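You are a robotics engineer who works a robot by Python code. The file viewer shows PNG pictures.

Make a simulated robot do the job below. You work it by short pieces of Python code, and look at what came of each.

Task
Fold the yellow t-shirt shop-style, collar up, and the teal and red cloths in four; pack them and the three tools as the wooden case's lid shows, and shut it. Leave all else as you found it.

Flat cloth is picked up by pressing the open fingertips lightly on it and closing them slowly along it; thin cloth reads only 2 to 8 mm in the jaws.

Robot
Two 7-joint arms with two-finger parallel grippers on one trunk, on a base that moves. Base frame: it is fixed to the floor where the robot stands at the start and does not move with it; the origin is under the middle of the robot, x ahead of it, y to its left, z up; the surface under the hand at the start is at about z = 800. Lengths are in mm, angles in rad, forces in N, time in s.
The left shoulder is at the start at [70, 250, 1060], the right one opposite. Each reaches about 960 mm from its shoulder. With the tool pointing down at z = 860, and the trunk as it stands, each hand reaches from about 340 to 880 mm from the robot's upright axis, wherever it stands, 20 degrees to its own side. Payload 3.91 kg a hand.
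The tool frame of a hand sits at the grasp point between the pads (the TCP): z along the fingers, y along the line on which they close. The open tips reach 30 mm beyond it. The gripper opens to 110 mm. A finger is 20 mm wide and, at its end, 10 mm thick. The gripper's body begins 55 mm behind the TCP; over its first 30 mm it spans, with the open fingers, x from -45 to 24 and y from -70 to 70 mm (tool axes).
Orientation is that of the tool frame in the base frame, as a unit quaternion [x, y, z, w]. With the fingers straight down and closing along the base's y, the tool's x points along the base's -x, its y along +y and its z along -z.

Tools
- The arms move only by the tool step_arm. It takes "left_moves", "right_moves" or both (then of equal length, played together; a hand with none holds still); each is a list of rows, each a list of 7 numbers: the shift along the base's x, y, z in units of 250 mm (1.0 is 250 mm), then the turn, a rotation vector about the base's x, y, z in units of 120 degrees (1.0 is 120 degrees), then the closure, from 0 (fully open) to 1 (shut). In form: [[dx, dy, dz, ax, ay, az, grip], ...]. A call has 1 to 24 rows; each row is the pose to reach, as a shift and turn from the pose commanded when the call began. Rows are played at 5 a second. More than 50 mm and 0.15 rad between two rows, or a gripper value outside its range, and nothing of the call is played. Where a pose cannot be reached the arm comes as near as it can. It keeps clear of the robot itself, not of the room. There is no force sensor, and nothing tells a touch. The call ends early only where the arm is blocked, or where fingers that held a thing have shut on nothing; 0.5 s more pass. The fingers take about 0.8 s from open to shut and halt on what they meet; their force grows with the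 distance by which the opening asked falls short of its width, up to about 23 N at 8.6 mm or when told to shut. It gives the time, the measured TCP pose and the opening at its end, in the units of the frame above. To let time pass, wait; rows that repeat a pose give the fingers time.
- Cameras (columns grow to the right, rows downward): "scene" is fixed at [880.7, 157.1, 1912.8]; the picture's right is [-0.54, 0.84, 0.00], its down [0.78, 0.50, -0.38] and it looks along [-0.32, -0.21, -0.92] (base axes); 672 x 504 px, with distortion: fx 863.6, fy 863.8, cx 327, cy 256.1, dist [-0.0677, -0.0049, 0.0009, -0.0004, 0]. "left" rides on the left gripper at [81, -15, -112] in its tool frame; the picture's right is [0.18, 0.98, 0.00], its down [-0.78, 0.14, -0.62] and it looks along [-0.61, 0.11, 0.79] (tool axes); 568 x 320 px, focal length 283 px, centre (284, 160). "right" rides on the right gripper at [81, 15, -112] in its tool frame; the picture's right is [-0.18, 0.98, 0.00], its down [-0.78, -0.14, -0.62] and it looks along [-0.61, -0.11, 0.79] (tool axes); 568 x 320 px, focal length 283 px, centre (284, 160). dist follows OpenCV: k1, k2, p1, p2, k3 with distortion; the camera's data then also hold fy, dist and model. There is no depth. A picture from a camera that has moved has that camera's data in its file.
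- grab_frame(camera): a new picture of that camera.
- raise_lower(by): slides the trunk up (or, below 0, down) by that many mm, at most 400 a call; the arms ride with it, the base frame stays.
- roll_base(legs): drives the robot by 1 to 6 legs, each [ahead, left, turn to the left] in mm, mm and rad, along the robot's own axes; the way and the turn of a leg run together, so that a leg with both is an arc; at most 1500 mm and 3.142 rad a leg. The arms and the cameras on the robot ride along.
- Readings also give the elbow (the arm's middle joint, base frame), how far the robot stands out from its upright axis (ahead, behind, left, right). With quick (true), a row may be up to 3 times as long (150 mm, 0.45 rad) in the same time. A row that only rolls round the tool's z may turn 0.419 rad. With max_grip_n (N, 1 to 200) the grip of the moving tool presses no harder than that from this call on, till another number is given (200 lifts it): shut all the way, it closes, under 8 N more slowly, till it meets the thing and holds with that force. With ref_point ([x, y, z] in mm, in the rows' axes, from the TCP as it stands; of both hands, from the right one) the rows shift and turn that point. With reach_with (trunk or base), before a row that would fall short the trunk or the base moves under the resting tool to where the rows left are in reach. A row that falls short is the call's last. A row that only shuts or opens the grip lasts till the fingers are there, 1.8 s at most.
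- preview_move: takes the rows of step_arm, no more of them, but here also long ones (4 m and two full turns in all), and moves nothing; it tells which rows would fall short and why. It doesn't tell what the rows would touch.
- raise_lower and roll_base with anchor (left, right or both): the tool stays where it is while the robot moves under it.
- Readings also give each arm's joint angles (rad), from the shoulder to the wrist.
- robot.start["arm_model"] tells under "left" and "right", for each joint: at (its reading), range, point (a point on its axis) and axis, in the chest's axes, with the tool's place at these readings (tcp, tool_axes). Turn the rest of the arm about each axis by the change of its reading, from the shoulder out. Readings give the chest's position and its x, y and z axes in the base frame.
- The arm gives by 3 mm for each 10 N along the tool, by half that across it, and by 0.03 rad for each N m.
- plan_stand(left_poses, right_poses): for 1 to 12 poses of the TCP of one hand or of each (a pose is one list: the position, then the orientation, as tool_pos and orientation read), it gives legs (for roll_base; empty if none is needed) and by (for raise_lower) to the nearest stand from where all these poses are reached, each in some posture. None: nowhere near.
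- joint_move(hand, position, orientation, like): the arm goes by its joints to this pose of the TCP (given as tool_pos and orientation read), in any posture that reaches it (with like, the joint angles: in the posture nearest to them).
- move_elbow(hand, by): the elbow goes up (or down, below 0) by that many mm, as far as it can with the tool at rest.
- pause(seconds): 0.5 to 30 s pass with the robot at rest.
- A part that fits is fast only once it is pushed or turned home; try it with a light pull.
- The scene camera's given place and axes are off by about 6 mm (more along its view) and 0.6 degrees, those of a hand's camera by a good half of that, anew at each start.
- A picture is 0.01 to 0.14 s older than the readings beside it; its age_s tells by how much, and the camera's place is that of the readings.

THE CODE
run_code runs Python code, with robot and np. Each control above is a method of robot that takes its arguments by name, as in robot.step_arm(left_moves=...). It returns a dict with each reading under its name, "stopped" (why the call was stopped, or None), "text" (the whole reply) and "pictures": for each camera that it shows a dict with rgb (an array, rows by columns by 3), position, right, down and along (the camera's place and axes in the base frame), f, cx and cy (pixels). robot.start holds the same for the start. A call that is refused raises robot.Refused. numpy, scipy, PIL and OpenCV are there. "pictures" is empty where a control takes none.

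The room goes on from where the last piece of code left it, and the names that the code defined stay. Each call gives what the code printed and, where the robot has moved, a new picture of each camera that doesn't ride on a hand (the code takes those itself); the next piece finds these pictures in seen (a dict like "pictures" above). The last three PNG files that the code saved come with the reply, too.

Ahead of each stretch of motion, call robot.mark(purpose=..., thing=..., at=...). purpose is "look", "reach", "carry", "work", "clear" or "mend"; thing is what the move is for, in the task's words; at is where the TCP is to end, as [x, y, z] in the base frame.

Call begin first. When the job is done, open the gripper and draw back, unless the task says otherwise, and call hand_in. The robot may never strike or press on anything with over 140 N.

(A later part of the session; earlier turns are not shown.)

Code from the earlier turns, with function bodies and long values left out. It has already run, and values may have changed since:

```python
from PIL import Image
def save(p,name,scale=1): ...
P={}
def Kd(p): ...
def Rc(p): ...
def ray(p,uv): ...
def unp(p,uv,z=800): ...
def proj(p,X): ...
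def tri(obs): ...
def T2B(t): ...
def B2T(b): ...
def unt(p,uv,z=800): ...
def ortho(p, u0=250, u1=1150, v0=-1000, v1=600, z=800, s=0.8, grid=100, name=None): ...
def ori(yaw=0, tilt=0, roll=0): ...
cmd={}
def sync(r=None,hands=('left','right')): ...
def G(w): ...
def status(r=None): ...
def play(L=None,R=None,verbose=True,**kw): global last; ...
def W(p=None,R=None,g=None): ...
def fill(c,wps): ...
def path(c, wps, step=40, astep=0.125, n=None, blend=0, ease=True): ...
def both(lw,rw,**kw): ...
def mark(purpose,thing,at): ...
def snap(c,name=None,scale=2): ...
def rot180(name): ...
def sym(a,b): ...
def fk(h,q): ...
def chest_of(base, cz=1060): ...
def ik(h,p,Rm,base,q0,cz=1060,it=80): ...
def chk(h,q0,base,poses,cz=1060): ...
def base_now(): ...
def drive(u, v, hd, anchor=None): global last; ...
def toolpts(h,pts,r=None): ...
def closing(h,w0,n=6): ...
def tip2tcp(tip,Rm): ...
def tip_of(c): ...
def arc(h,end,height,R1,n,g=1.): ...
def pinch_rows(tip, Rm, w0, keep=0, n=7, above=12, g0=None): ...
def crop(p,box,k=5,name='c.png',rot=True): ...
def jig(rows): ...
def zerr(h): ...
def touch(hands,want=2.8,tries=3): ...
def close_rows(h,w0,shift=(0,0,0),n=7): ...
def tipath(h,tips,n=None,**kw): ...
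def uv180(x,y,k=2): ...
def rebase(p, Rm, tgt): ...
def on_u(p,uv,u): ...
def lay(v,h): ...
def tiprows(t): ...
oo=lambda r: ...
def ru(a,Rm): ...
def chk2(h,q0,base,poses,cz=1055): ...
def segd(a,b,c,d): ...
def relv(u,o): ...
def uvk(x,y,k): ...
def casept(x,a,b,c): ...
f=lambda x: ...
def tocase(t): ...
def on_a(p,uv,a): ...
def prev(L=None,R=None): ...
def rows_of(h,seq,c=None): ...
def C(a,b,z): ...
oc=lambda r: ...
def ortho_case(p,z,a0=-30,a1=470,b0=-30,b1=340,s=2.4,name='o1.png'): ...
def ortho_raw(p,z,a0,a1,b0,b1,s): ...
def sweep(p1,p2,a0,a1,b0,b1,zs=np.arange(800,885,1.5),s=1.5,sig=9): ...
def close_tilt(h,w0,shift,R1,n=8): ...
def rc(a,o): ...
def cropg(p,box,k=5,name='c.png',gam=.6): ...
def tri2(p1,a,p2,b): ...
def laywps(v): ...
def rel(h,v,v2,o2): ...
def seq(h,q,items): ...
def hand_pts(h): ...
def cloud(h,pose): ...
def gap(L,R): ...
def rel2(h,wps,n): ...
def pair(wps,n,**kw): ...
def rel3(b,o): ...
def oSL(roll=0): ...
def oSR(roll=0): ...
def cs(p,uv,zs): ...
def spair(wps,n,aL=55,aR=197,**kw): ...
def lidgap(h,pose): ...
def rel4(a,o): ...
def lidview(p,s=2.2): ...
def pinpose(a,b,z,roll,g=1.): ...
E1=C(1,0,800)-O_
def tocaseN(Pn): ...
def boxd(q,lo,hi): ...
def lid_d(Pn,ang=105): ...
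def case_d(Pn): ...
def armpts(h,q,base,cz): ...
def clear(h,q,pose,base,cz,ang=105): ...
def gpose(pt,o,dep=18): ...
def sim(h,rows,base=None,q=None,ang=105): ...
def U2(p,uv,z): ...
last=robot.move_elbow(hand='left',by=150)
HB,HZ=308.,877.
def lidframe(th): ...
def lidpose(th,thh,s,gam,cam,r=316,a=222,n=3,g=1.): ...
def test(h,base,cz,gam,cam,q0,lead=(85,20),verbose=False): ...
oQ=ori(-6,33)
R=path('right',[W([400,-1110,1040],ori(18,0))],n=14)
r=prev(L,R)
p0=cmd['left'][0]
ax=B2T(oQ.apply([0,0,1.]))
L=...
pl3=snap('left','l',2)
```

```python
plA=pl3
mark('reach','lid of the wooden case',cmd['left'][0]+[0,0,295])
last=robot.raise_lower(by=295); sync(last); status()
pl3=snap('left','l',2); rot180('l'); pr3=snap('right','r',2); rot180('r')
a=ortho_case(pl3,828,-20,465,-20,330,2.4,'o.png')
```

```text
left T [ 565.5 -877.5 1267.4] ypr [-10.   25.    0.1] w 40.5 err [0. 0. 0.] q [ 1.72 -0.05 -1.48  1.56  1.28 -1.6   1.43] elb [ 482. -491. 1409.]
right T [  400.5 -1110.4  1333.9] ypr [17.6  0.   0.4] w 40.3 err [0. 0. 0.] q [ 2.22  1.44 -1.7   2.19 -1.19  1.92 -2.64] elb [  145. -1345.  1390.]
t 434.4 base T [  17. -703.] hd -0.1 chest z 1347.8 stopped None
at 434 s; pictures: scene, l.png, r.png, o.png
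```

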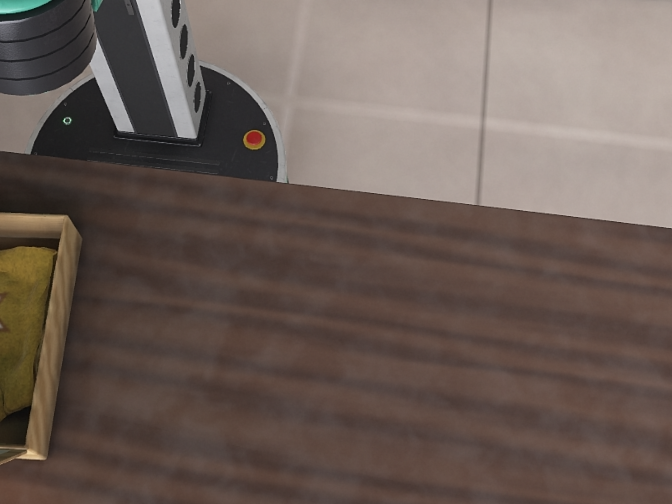

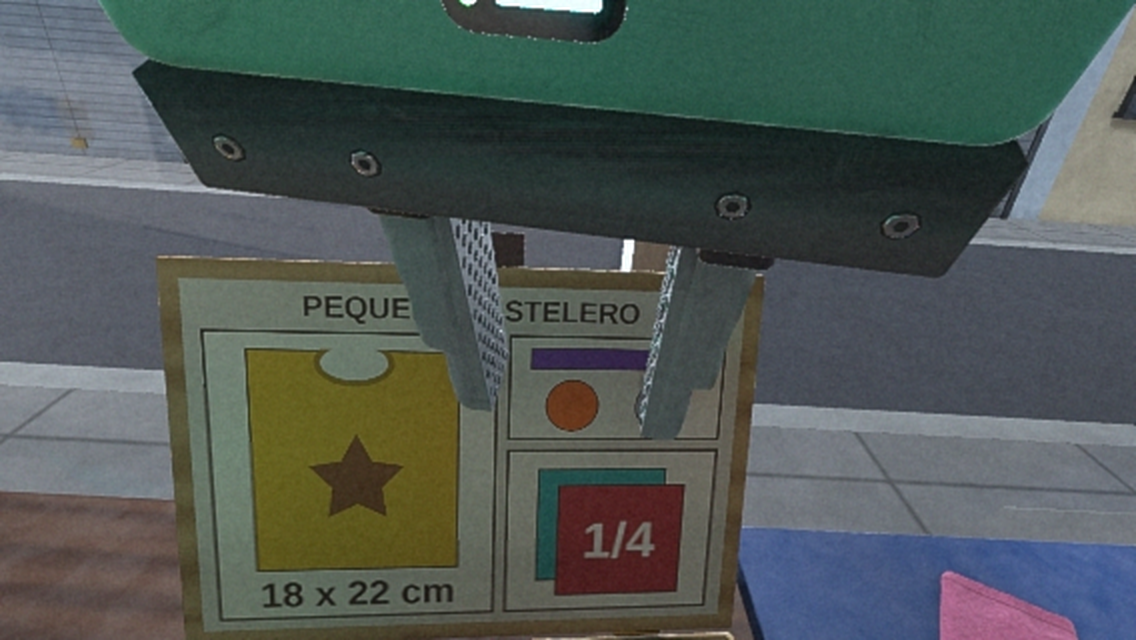

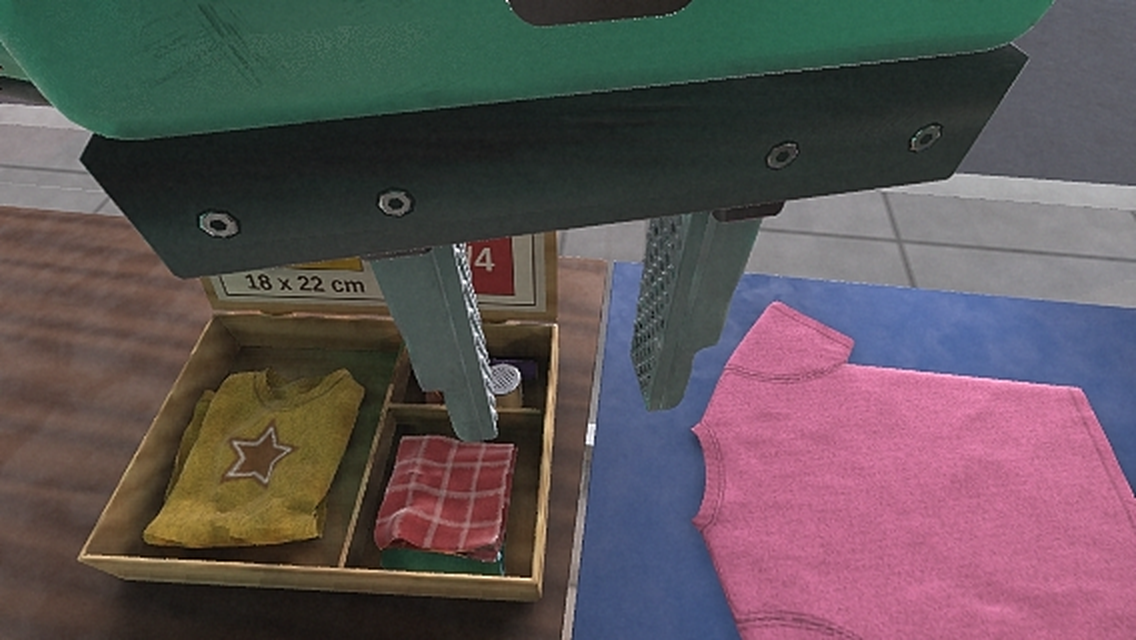

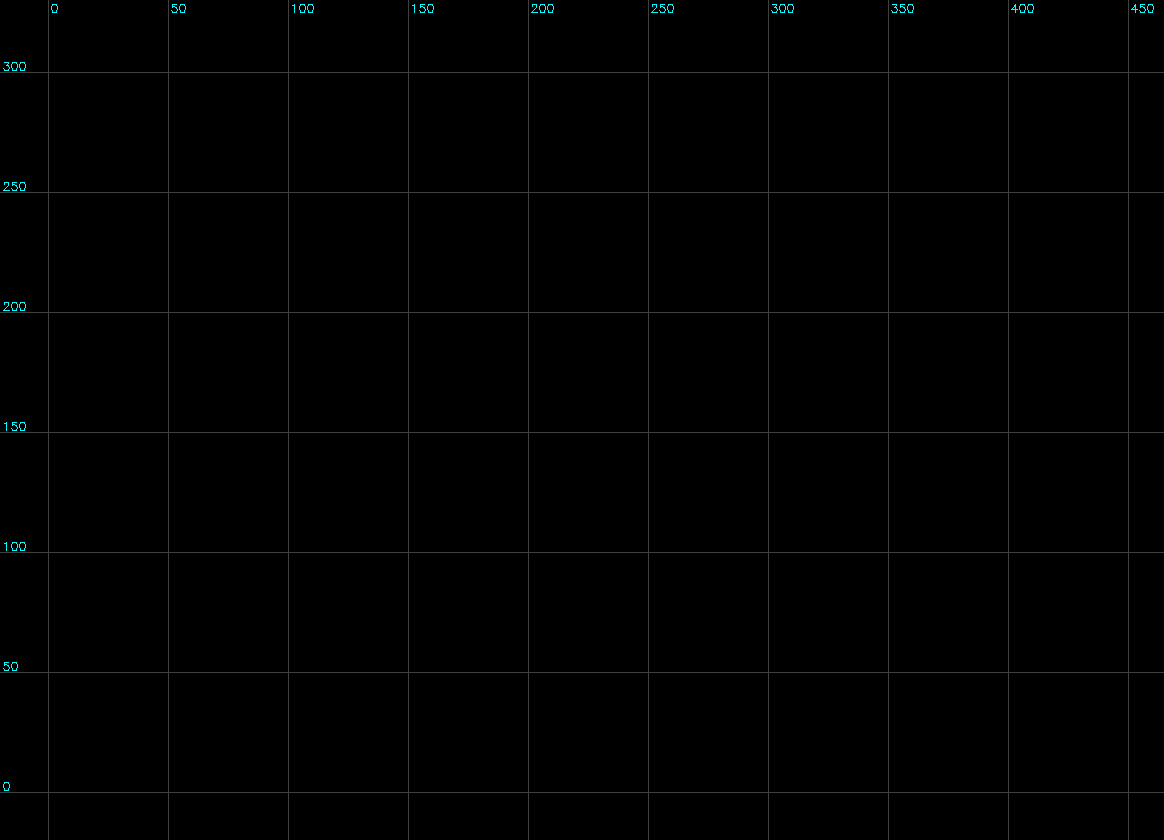

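```python
ortho_case(pr3,828,-20,465,-20,330,2.4,'o.png')
def onplane_a(p,uv,a):
    r_=B2T(ray(p,np.array(uv180(*uv,2)))[0]);p0=B2T(p['position']);c0_=tocase(p0);c1=tocase(p0+r_*100)-c0_
    return c0_+(a-c0_[0])/c1[0]*c1
for nm,p,uv,a in [('TL',pl3,(157,256),0),('TR',pl3,(763,272),445),('BL',plA,(61,317),0),('BR',plA,(823,333),445),('BL2',pl3,(188,637),0),('BR2',pl3,(735,628),445)]:
    c=onplane_a(p,uv,a);print(nm,np.round(c,1),'r',round(np.hypot(c[1]-308,c[2]-77),1),'ang',round(90+np.degrees(np.arctan2(c[1]-308,c[2]-77)),1))
def onlid(p,uv,th,n=0):
    er,en=lidframe(th);r_=B2T(ray(p,np.array(uv180(*uv,2)))[0]);p0=B2T(p['position']);H=C(0,HB,HZ)+en*n
    X=p0+r_*((H-p0)@en)/(r_@en);return np.round([(X-H)@E1,(X-H)@er],1)
for th in (105,107,109):
    print(th,[onlid(pl3,uv,th) for uv in [(157,256),(763,272),(523,234),(523,267)]])
X,e=tri([(pl3,np.array(uv180(557,592,2))),(pr3,np.array(uv180(0,0,2)))]) if False else (None,None)
crop(pl3,(60,100,400,180),k=4,name='c.png')
```

```text
TL [  0.  410.7 369.5] r 310.0 ang 109.3
TR [445.  407.  375.5] r 314.5 ang 108.4
BL [  0.  312.9  77.4] r 5.0 ang 174.9
BR [445.  310.9  80.1] r 4.2 ang 132.9
BL2 [  0.  320.2  79.6] r 12.4 ang 168.0
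BR2 [445.  301.   94.8] r 19.2 ang 68.5
105 [array([ 13.4, 312.2]), array([436.3, 316.2]), array([256.3, 336.9]), array([257.1, 313.5])]
107 [array([  7.2, 311. ]), array([441.5, 315. ]), array([256.7, 336.3]), array([257.4, 312.3])]
109 [array([  1.1, 310.1]), array([446.7, 314.3]), array([257. , 336.1]), array([257.8, 311.5])]
at 434 s; pictures: o.png, c.png
```

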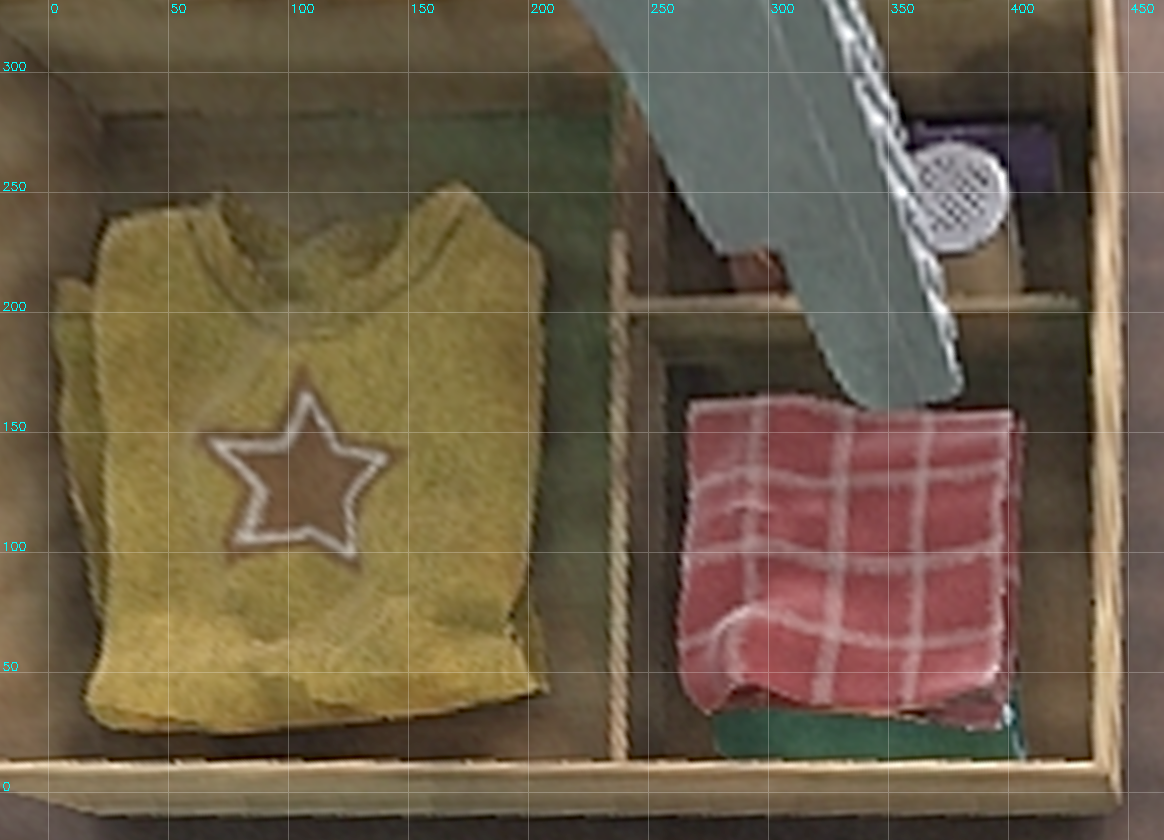

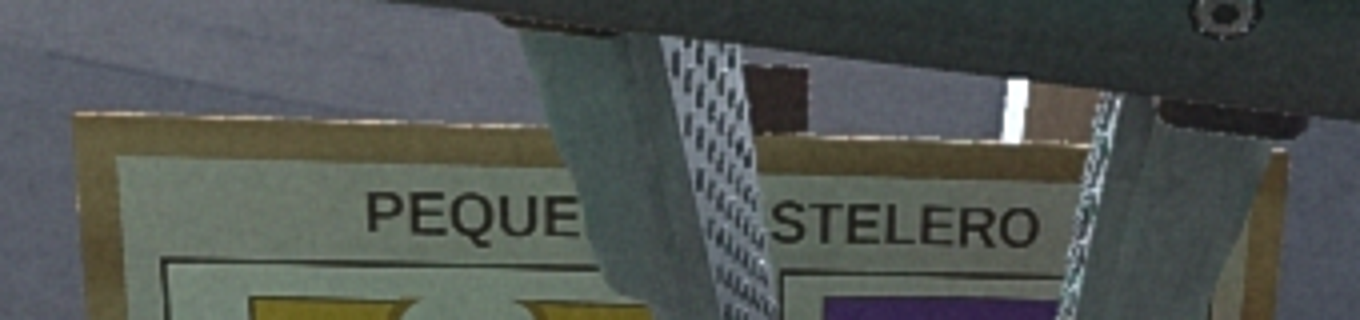

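```python
HB,HZ=309.5,877.;TH0=108.7
def lp(th,r,w,thh=None,n=3,a=236):
    thh=15+(88-15)*th/TH0 if thh is None else thh
    return lidpose(th,thh,1,40,-1,r=r,a=a,n=n,g=G(w))
s0=lp(TH0,305,40);ax=B2T(s0[1].apply([0,0,1.]));pre=(s0[0]-ax*65,s0[1],G(40))
L=path('left',[W([690,-790,1295],ori(-55,32)),pre],n=14,blend=40)
q=sim('left',L,ang=TH0); 
for th in (TH0,90,70,50,35,20,10,0):
    ps_=lp(th,305 if th>25 else 320,30);q,e,a_,el=ik('left',ps_[0],ps_[1],tuple(base_now()),q,1348)
    c,Rb=chest_of(tuple(base_now()),1348);loc=(T2B(cloud('left',ps_))-c)@Rb
    body=cloud('left',ps_)[:-20]
    print(th,np.round(ps_[0]),q.round(2),round(e),el.round(0),'chest',int(boxd(loc,np.array([-150,-180,-115]),np.array([225,180,200])).min()),'lid',int(lid_d(body,th).min()),'case',int(case_d(body).min()),'z',int(body[:,2].min()),'R',gap([ps_],[cmd['right']]))
r=prev(L,None)
if 'every row is in reach' in r['text']:
    mark('reach','lid of the wooden case',s0[0])
    play(L,None)
    pl3=snap('left','l',2); rot180('l')
```

```text
lid [245, 228, 212, 195, 180, 166, 152, 136, 115, 87, 59, 34, 21, 20] 
win 85 err 0 elb [ 488. -489. 1338.] q [ 1.52 -0.04 -1.19  0.5   1.78 -1.3  -1.04]
108.7 [ 838. -814. 1188.] [ 1.53 -0.27 -1.17  0.1   1.79 -1.27 -1.24] 1 [ 470. -577. 1341.] chest 507 lid 29 case 329 z 1197 R [422]
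90 [ 736. -822. 1204.] [ 1.43  0.18 -1.35  1.24  1.51 -0.99 -0.59] 0 [ 483. -399. 1297.] chest 379 lid 29 case 331 z 1206 R [329]
70 [ 627. -831. 1185.] [ 1.43  0.31 -1.5   1.73  1.03 -0.88 -0.11] 0 [ 474. -351. 1299.] chest 233 lid 29 case 298 z 1173 R [270]
50 [ 530. -838. 1130.] [ 1.3   0.3  -1.62  2.02  0.44 -1.04  0.2 ] 0 [ 464. -355. 1245.] chest 105 lid 29 case 226 z 1101 R [261]
35 [ 473. -843. 1069.] [ 1.14  0.25 -1.75  2.08  0.02 -1.17  0.29] 0 [ 445. -372. 1182.] chest 55 lid 29 case 154 z 1028 R [282]
20 [ 420. -847. 1000.] [ 0.97  0.2  -1.92  2.03 -0.37 -1.27  0.33] 0 [ 413. -392. 1120.] chest 97 lid 39 case 99 z 948 R [313]
10 [ 404. -848.  944.] [ 0.87  0.17 -2.01  1.9  -0.61 -1.28  0.38] 0 [ 390. -402. 1088.] chest 171 lid 39 case 64 z 886 R [356]
0 [ 397. -848.  886.] [ 0.79  0.14 -2.09  1.71 -0.81 -1.27  0.47] 0 [ 367. -415. 1062.] chest 249 lid 38 case 45 z 822 R [407]
every row is in reach
left T [ 833.  -772.8 1238.7] ypr [-87.4  40.    2.8] w 40.5 err [-0.2 -0.   1. ] q [ 1.51 -0.02 -1.16  0.55  1.74 -1.3  -1.01] elb [ 488. -479. 1335.]
right T [  400.  -1109.8  1335. ] ypr [17.6  0.   0.4] w 40.3 err [-0.5  0.6  1.1] q [ 2.22  1.44 -1.7   2.19 -1.19  1.92 -2.64] elb [  144. -1345.  1392.]
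t 438.4 base T [  17. -703.] hd -0.1 chest z 1350.5 stopped None
at 438 s; pictures: scene, l.png
```

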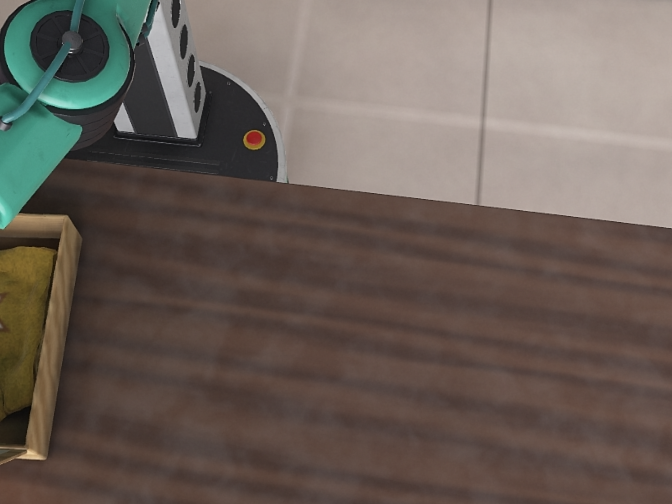

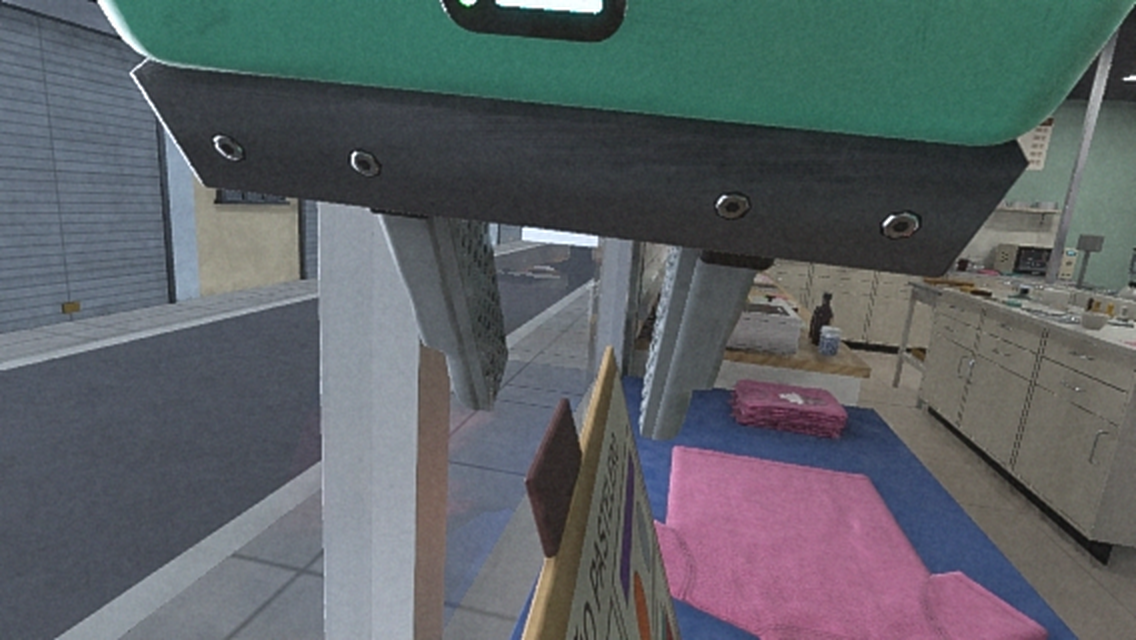

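```python
er,en=lidframe(TH0)
for nm,uv,a in [('tab near top',(530,481),188),('tab far top',(565,399),257),('tab near root',(549,556),188),('tab far root',(579,458),257),('lid far',(610,347),445)]:
    c=onplane_a(pl3,uv,a);X=C(a,c[1],c[2]+800)-C(a,HB,HZ);print(nm,np.round(c,1),'r',round(X@er,1),'n',round(X@en,1))
def lp(th,r,w,thh=None,n=3,a=226):
    thh=15+(80-15)*th/TH0 if thh is None else thh
    return lidpose(th,thh,1,40,-1,r=r,a=a,n=n,g=G(w))
q=np.array(last['left_joint angles'])
for th in (TH0,100,90,70,50,35,20,10,0):
    ps_=lp(th,308 if th>25 else 320,36);q,e,a_,el=ik('left',ps_[0],ps_[1],tuple(base_now()),q,1348)
    c,Rb=chest_of(tuple(base_now()),1348);loc=(T2B(cloud('left',ps_))-c)@Rb
    body=cloud('left',ps_)[:-20]
    print(th,np.round(ps_[0]),q.round(2),round(e),el.round(0),'chest',int(boxd(loc,np.array([-150,-180,-115]),np.array([225,180,200])).min()),'lid',int(lid_d(body,th).min()),'z',int(body[:,2].min()))
```

```text
tab near top [188.  416.1 392.3] r 332.8 n -0.1
tab far top [257.  415.7 392.7] r 333.1 n -0.6
tab near root [188.  409.  369.4] r 308.9 n 0.5
tab far root [257.  408.  368.1] r 307.3 n -0.0
lid far [445.  406.7 367.7] r 306.5 n -1.1
108.7 [ 835. -804. 1190.] [ 1.44 -0.05 -1.2   0.6   1.67 -1.12 -1.04] 0 [ 486. -490. 1305.] chest 491 lid 31 z 1195
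100 [ 788. -808. 1202.] [ 1.41  0.12 -1.28  1.01  1.55 -1.03 -0.79] 0 [ 485. -425. 1293.] chest 429 lid 31 z 1203
90 [ 732. -812. 1206.] [ 1.41  0.23 -1.35  1.34  1.39 -0.94 -0.55] 0 [ 480. -381. 1292.] chest 357 lid 31 z 1204
70 [ 623. -821. 1187.] [ 1.4   0.33 -1.48  1.79  0.91 -0.91 -0.1 ] 0 [ 469. -341. 1285.] chest 216 lid 32 z 1168
50 [ 526. -828. 1131.] [ 1.24  0.32 -1.59  2.06  0.36 -1.08  0.16] 0 [ 456. -346. 1225.] chest 94 lid 32 z 1098
35 [ 469. -833. 1070.] [ 1.08  0.28 -1.72  2.11 -0.04 -1.19  0.23] 0 [ 433. -361. 1164.] chest 51 lid 32 z 1026
20 [ 419. -837. 1000.] [ 0.91  0.24 -1.88  2.05 -0.42 -1.26  0.27] 0 [ 398. -376. 1105.] chest 101 lid 44 z 947
10 [ 403. -838.  944.] [ 0.82  0.22 -1.97  1.91 -0.65 -1.25  0.34] 0 [ 374. -384. 1075.] chest 173 lid 43 z 885
0 [ 397. -838.  886.] [ 0.74  0.19 -2.03  1.73 -0.85 -1.23  0.43] 0 [ 352. -396. 1051.] chest 249 lid 43 z 822
at 438 s; pictures: none, as the robot has not moved
```

```python
s0=lp(TH0,301,42,n=6);ax=B2T(s0[1].apply([0,0,1.]))
L=path('left',[(s0[0]-ax*42,s0[1],G(42)),s0],n=5,blend=8)
r=prev(L,None)
if 'every row is in reach' in r['text']:
    play(L,None)
    pl3=snap('left','l',2); rot180('l')
    mark('work','lid of the wooden case',lp(0,316,30)[0])
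    L=[lp(th,301,w,n=n) for th,w,n in [(107.5,42,6),(105,41,5),(101.5,39,4),(97.5,37,3),(94,35,2),(92,34,2)]]
    play(L,None)
    pl4=snap('left','l4',2); rot180('l4'); pr3=snap('right','r',2); rot180('r')
```

```text
every row is in reach
left T [ 835.1 -803.6 1183. ] ypr [-93.9  39.3  12.9] w 40.5 err [-0.6  0.8  0.2] q [ 1.42 -0.03 -1.19  0.63  1.64 -1.12 -1.03] elb [ 484. -482. 1299.]
right T [  400.2 -1109.5  1335. ] ypr [17.7 -0.   0.3] w 40.3 err [-0.4  0.8  1.1] q [ 2.22  1.44 -1.7   2.19 -1.19  1.92 -2.64] elb [  144. -1345.  1392.]
t 439.9 base T [  17. -703.] hd -0.1 chest z 1350.5 stopped None
left T [ 742.6 -811.  1199.8] ypr [-101.4   37.1   25.1] w 33.9 err [0.2 0.7 0.5] q [ 1.41  0.22 -1.35  1.3   1.42 -0.94 -0.58] elb [ 479. -382. 1293.]
right T [  400.2 -1110.   1334.9] ypr [17.7  0.   0.4] w 40.3 err [-0.4  0.4  1. ] q [ 2.22  1.44 -1.7   2.19 -1.19  1.92 -2.64] elb [  144. -1345.  1392.]
t 442.0 base T [  17. -703.] hd -0.1 chest z 1350.2 stopped None
at 442 s; pictures: scene, l.png, l4.png, r.png
```

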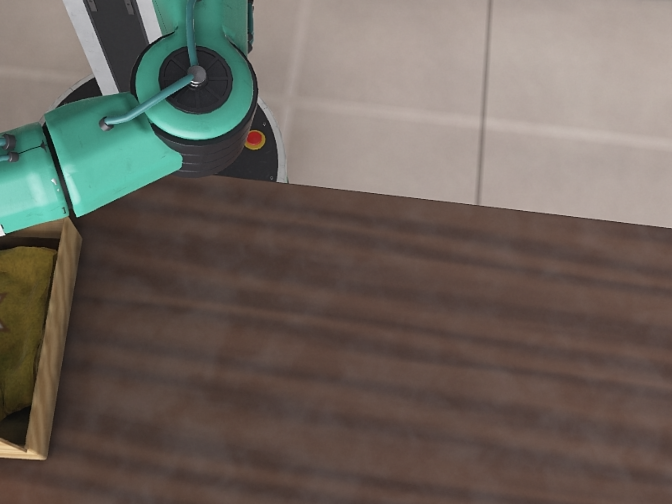

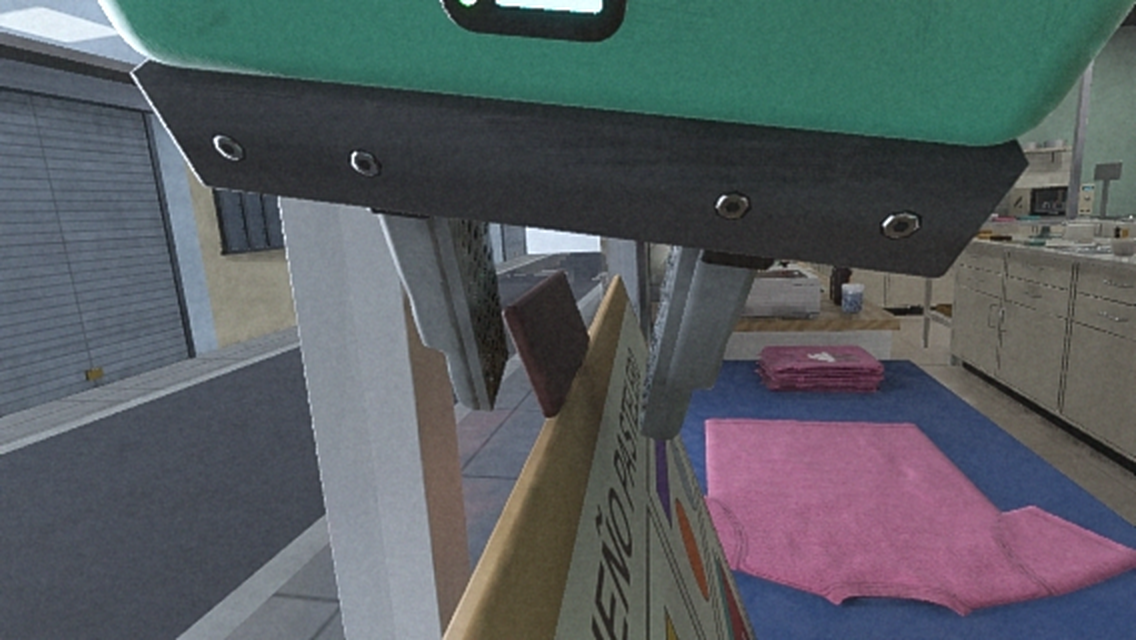

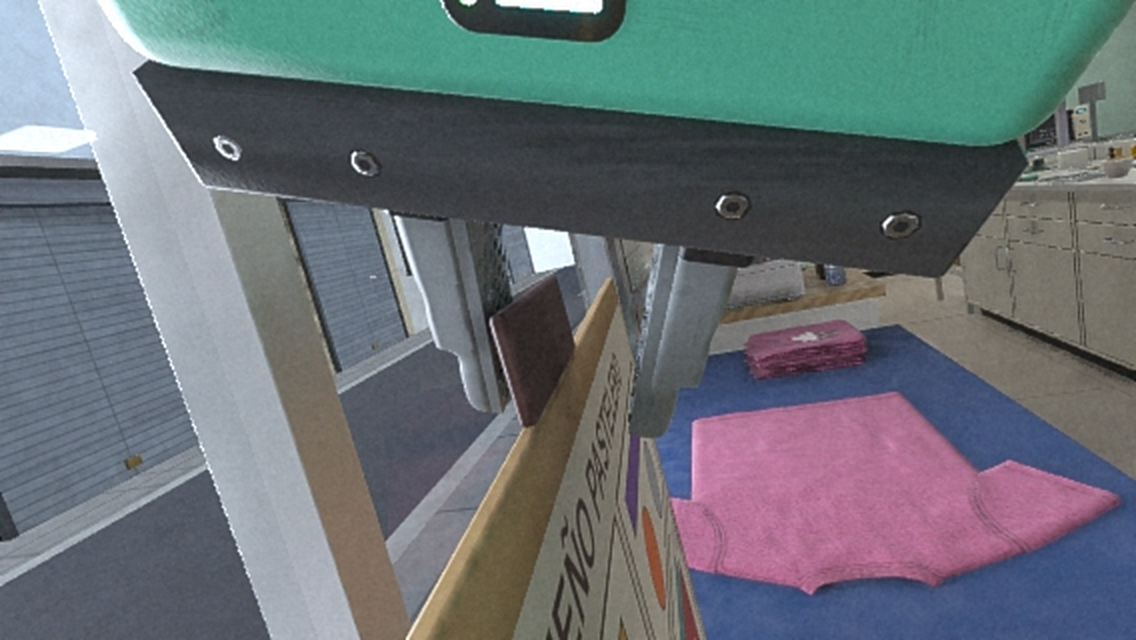

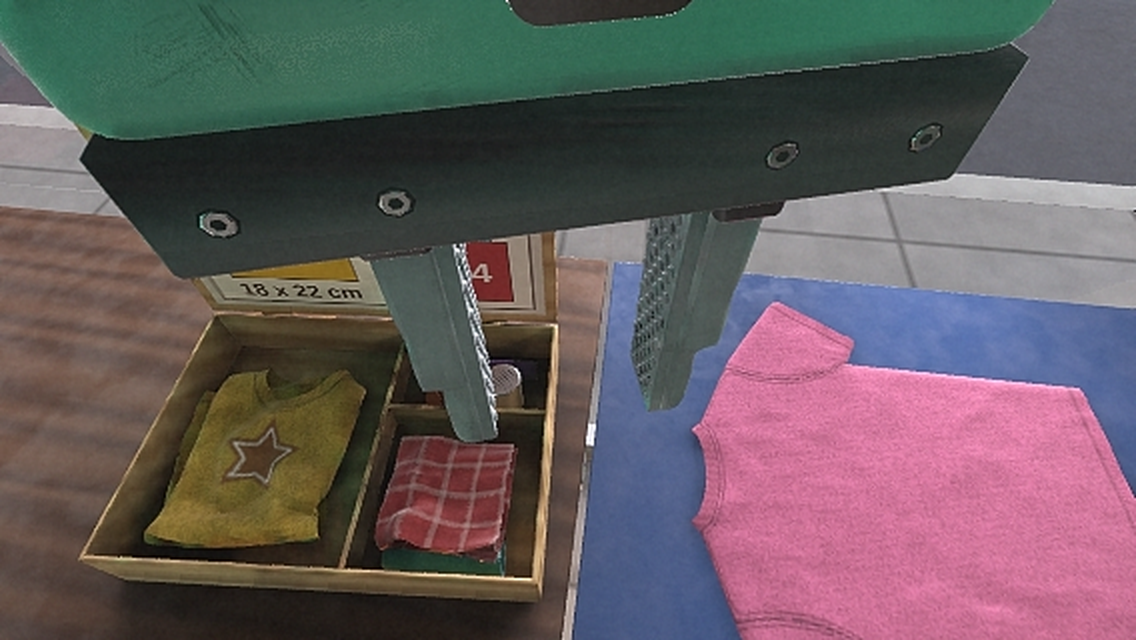

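```python
ths=[90,86.5,82,77,71.5,66,60,54,48,42,36,30,24.5,20,16.5,14]
L=[lp(th,float(np.interp(th,[14,35,90],[311,301,301])),float(np.interp(th,[14,60,90],[26,27,34])),n=2) for th in ths]
r=prev(L,None)
if 'every row is in reach' in r['text']:
    play(L,None)
    pl4=snap('left','l',2); rot180('l'); pr3=snap('right','r',2); rot180('r')
```

```text
every row is in reach
left T [ 415.7 -835.4  964. ] ypr [-123.4   14.6   71.9] w 25.6 err [-0.6  1.4  0.7] q [ 0.81  0.26 -1.87  1.96 -0.59 -1.2   0.26] elb [ 368. -368. 1075.]
right T [  400.2 -1109.9  1335. ] ypr [17.6  0.   0.4] w 40.3 err [-0.3  0.5  1.1] q [ 2.21  1.44 -1.71  2.19 -1.19  1.92 -2.64] elb [  145. -1345.  1392.]
t 445.6 base T [  17. -703.] hd -0.1 chest z 1350.1 stopped None
at 446 s; pictures: scene, l.png, r.png
```

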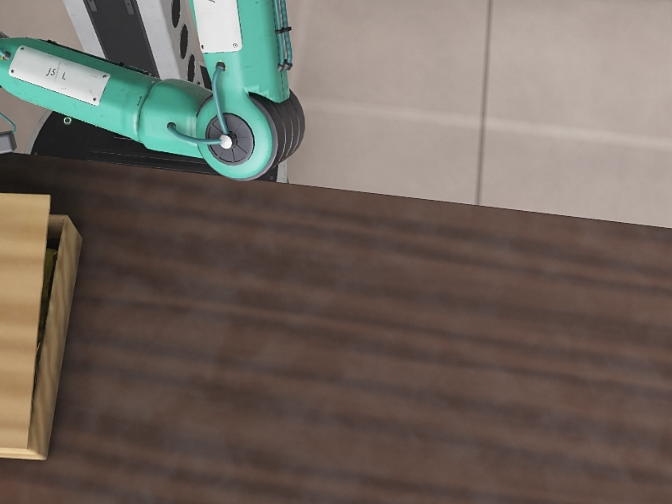

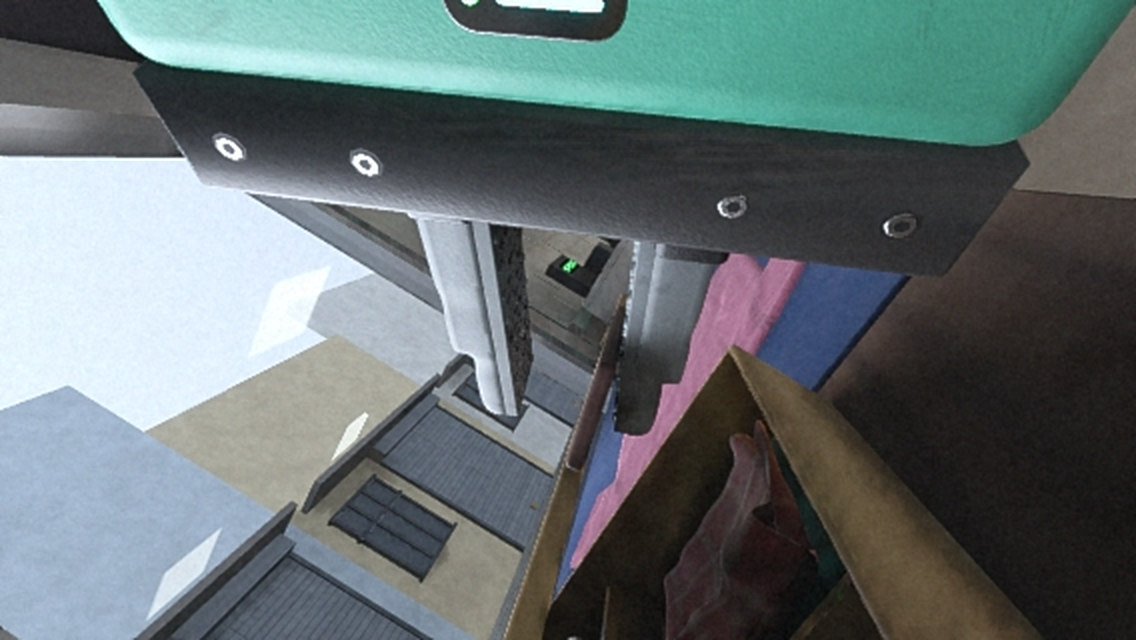

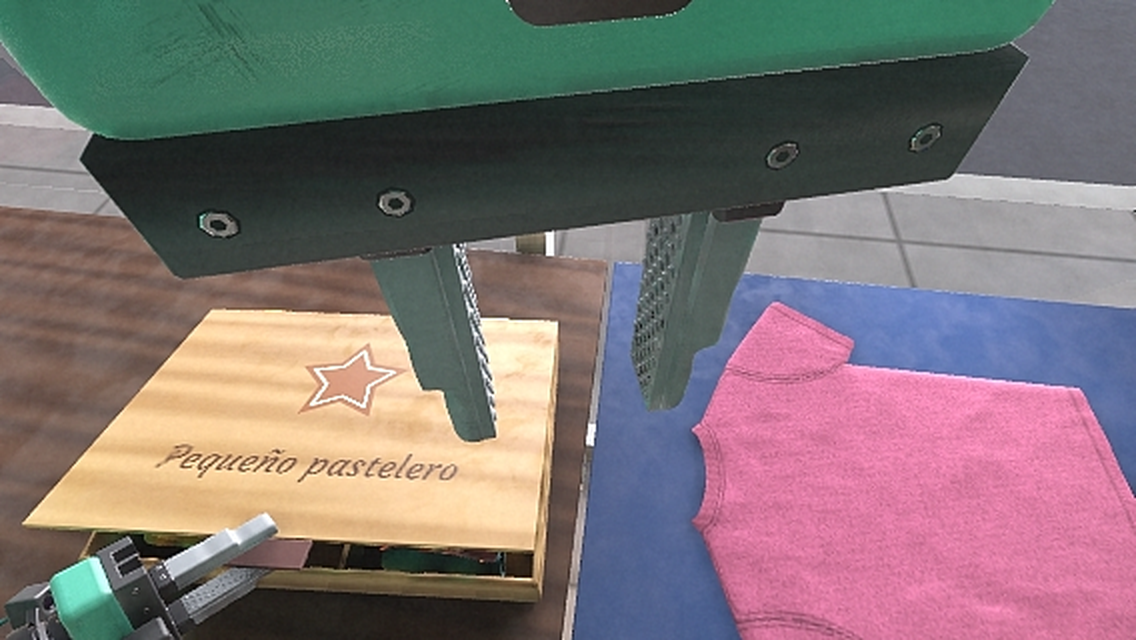

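```python
print('rim corner',np.round(onplane_a(pl4,(732,347),445),1),'rim outer',cs(pl4,(915,635),(875,)),cs(pl4,(820,490),(875,)))
print('red peaks',[np.round(onplane_a(pl4,uv,a),0) for uv,a in [((760,421),400),((737,435),395),((668,580),300),((750,510),290)]])
for nm,uv,a in [('tab near top',(606,370),188),('tab near root',(573,468),188),('lid far',(622,297),445)]:
    c=onplane_a(pl4,uv,a);print(nm,np.round(c,1),'r',round(np.hypot(c[1]-HB,c[2]+800-HZ),1),'ang',round(np.degrees(np.arctan2(c[2]+800-HZ,HB-c[1])),1))
def lowtip(ps_,w):
    pts=np.array([(x,y,30) for x in (-10,10) for y in (w/2,w/2+10,-w/2,-w/2-10)],float)
    c=tocaseN(ps_[0]+B2T(ps_[1].apply(pts)));return np.round(c[np.argsort(c[:,2])],0)
print(lowtip(cmd['left'],26))
for th,r_ in ((3,316),(0,316),(-1.5,316)): print(th,lowtip(lp(th,r_,26,n=2,thh=15),26)[:6].tolist())
```

```text
rim corner [445.    0.5  67.5] rim outer [(178, -5)] [(238, -4)]
red peaks [array([400.,  24.,  41.]), array([395.,  37.,  49.]), array([300.,  85.,  70.]), array([290.,  33.,  64.])]
tab near top [188.  -16.3 153.2] r 334.6 ang 13.2
tab near root [188.    7.1 147.9] r 310.6 ang 13.2
lid far [445.    9.1 146.3] r 308.3 ang 13.0
[[218.   5. 931.]
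 [234.  -7. 936.]
 [218.   9. 940.]
 [234.  -3. 945.]
 [218.  19. 964.]
 [234.   7. 969.]
 [218.  23. 973.]
 [234.  11. 978.]]
3 [[218.0, -6.0, 872.0], [234.0, -18.0, 875.0], [218.0, -3.0, 881.0], [234.0, -16.0, 885.0], [218.0, 4.0, 906.0], [234.0, -9.0, 910.0]]
0 [[218.0, -6.0, 855.0], [234.0, -19.0, 858.0], [218.0, -4.0, 865.0], [234.0, -16.0, 868.0], [218.0, 3.0, 890.0], [234.0, -9.0, 893.0]]
-1.5 [[218.0, -6.0, 847.0], [234.0, -19.0, 850.0], [218.0, -4.0, 857.0], [234.0, -16.0, 860.0], [218.0, 3.0, 882.0], [234.0, -9.0, 885.0]]
at 446 s; pictures: none, as the robot has not moved
```

```python
L=[lp(th,r_,26,n=2,thh=thh) for th,r_,thh in [(12.5,314,22),(9.5,318,20.5),(6.5,319,18.5),(4,319,17),(2.3,319,16),(1,319,15),(-0.3,319,15)]]
play(L,None)
pl4=snap('left','l',2); rot180('l'); pr3=snap('right','r',2); rot180('r')
crop(pl4,(220,120,420,320),k=5,name='c.png')
```

```text
left T [ 397.  -836.9  884.4] ypr [-124.9    9.6   78.5] w 25.3 err [-0.6  1.5  1.1] q [ 0.7   0.21 -1.98  1.73 -0.89 -1.19  0.4 ] elb [ 337. -386. 1044.]
right T [  400.1 -1109.8  1334.9] ypr [17.7  0.   0.4] w 40.3 err [-0.4  0.5  1. ] q [ 2.21  1.44 -1.71  2.19 -1.19  1.92 -2.64] elb [  145. -1345.  1392.]
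t 447.4 base T [  17. -703.] hd -0.1 chest z 1350.1 stopped None
at 447 s; pictures: scene, l.png, r.png, c.png
```

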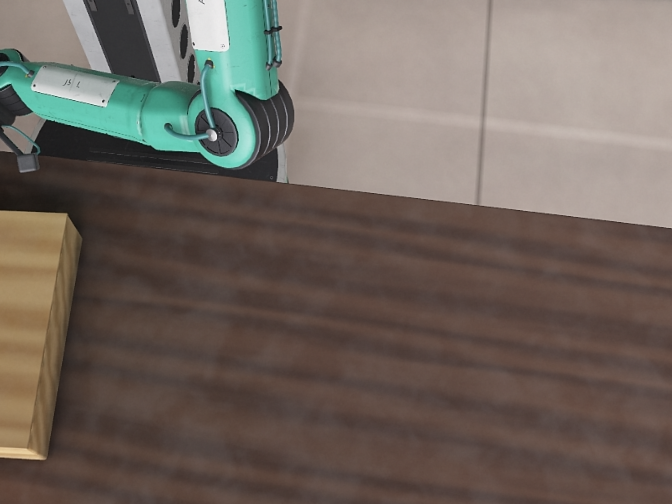

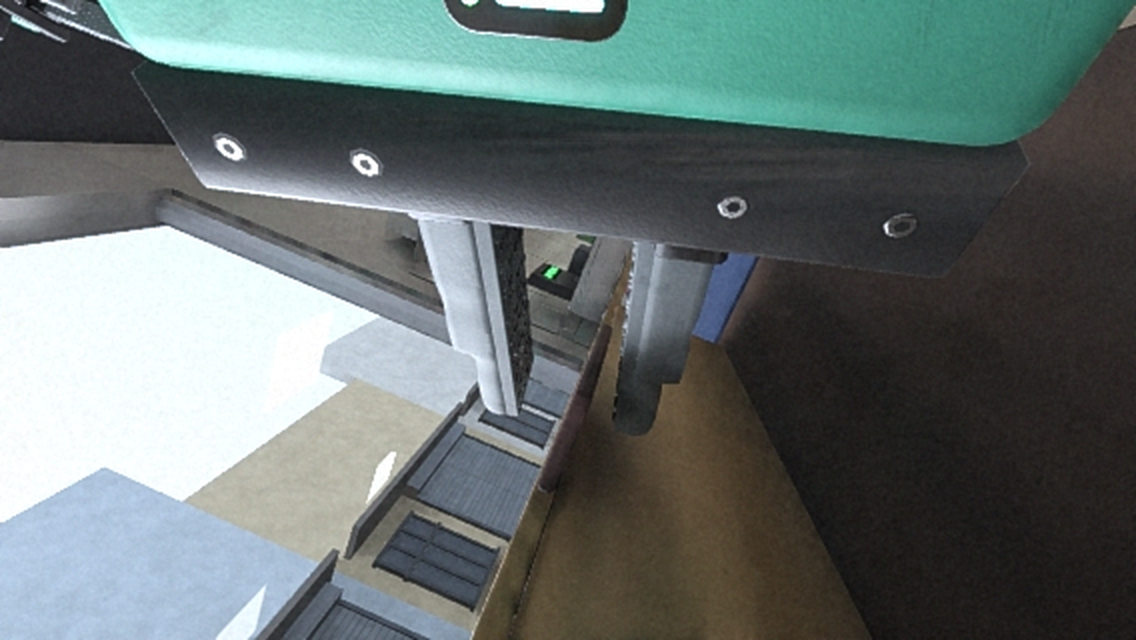

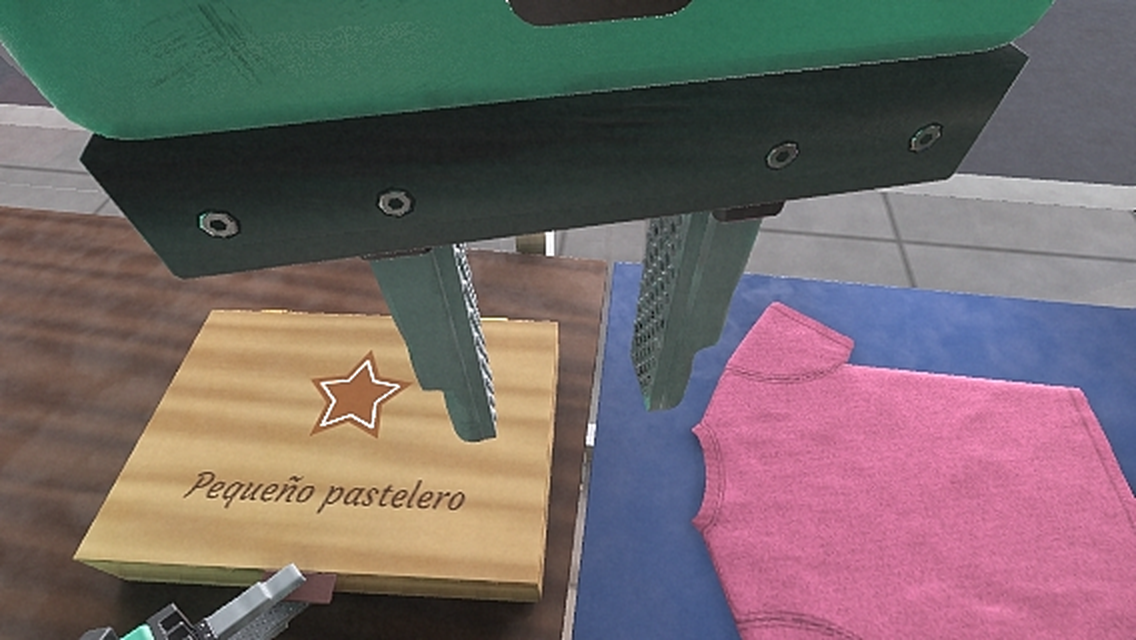

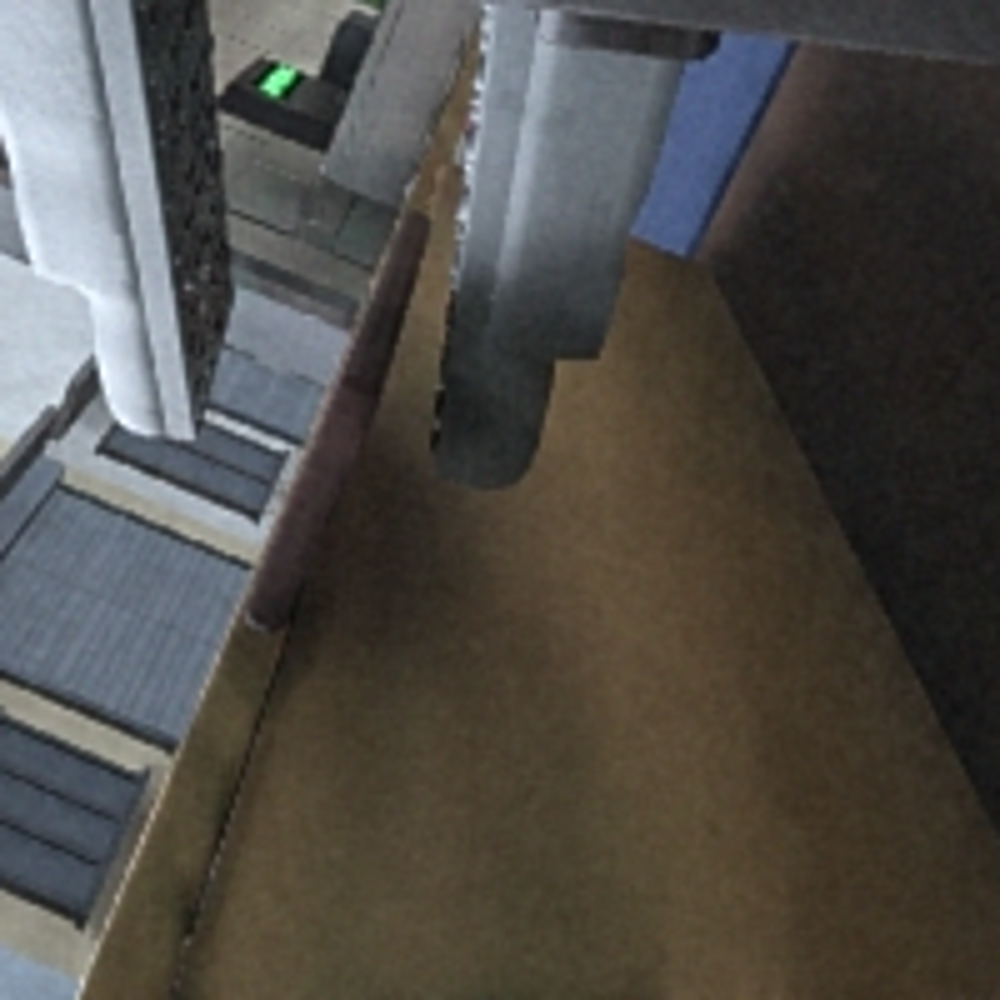

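```python
p0,o0,_=cmd['left'];ax=B2T(o0.apply([0,0,1.]))
pe=p0-ax*70+[10,70,110]
L=path('left',[W(p0-ax*45,o0,G(30)),W(p0-ax*70+[0,10,25],o0,G(60)),W(pe,o0,0.)],n=9,blend=12)
pr_,or_,_=cmd['right']
R=path('right',[W(pr_+[-12,0,0],or_,0.)],n=9)
r=prev(L,R)
if 'every row is in reach' in r['text']:
    mark('clear','lid of the wooden case',pe)
    play(L,R)
    pl4=snap('left','l',2); rot180('l'); pr3=snap('right','r',2); rot180('r')
    ps=snap('scene')
    d=np.abs(ps['rgb'].astype(float)-P['scene0']['rgb'].astype(float)).mean(2)
    Image.fromarray(np.hstack([P['scene0']['rgb'].astype(np.uint8)[180:500,:140],ps['rgb'].astype(np.uint8)[180:500,:140]])).resize((840,960),Image.LANCZOS).save('c.png')
```

```text
every row is in reach
left T [ 352.5 -725.3 1008.3] ypr [-124.9    9.4   78.5] w 109.8 err [0.  2.2 1.1] q [ 0.8   0.51 -2.03  2.27 -0.87 -1.33  0.21] elb [ 340. -272. 1095.]
right T [  388.4 -1110.7  1334.5] ypr [17.8  0.1  0.5] w 110.1 err [-0.1 -0.3  0.6] q [ 2.22  1.46 -1.7   2.22 -1.18  1.93 -2.64] elb [  136. -1347.  1386.]
t 449.7 base T [  17. -703.] hd -0.1 chest z 1350.1 stopped None
at 450 s; pictures: scene, l.png, r.png, c.png
```

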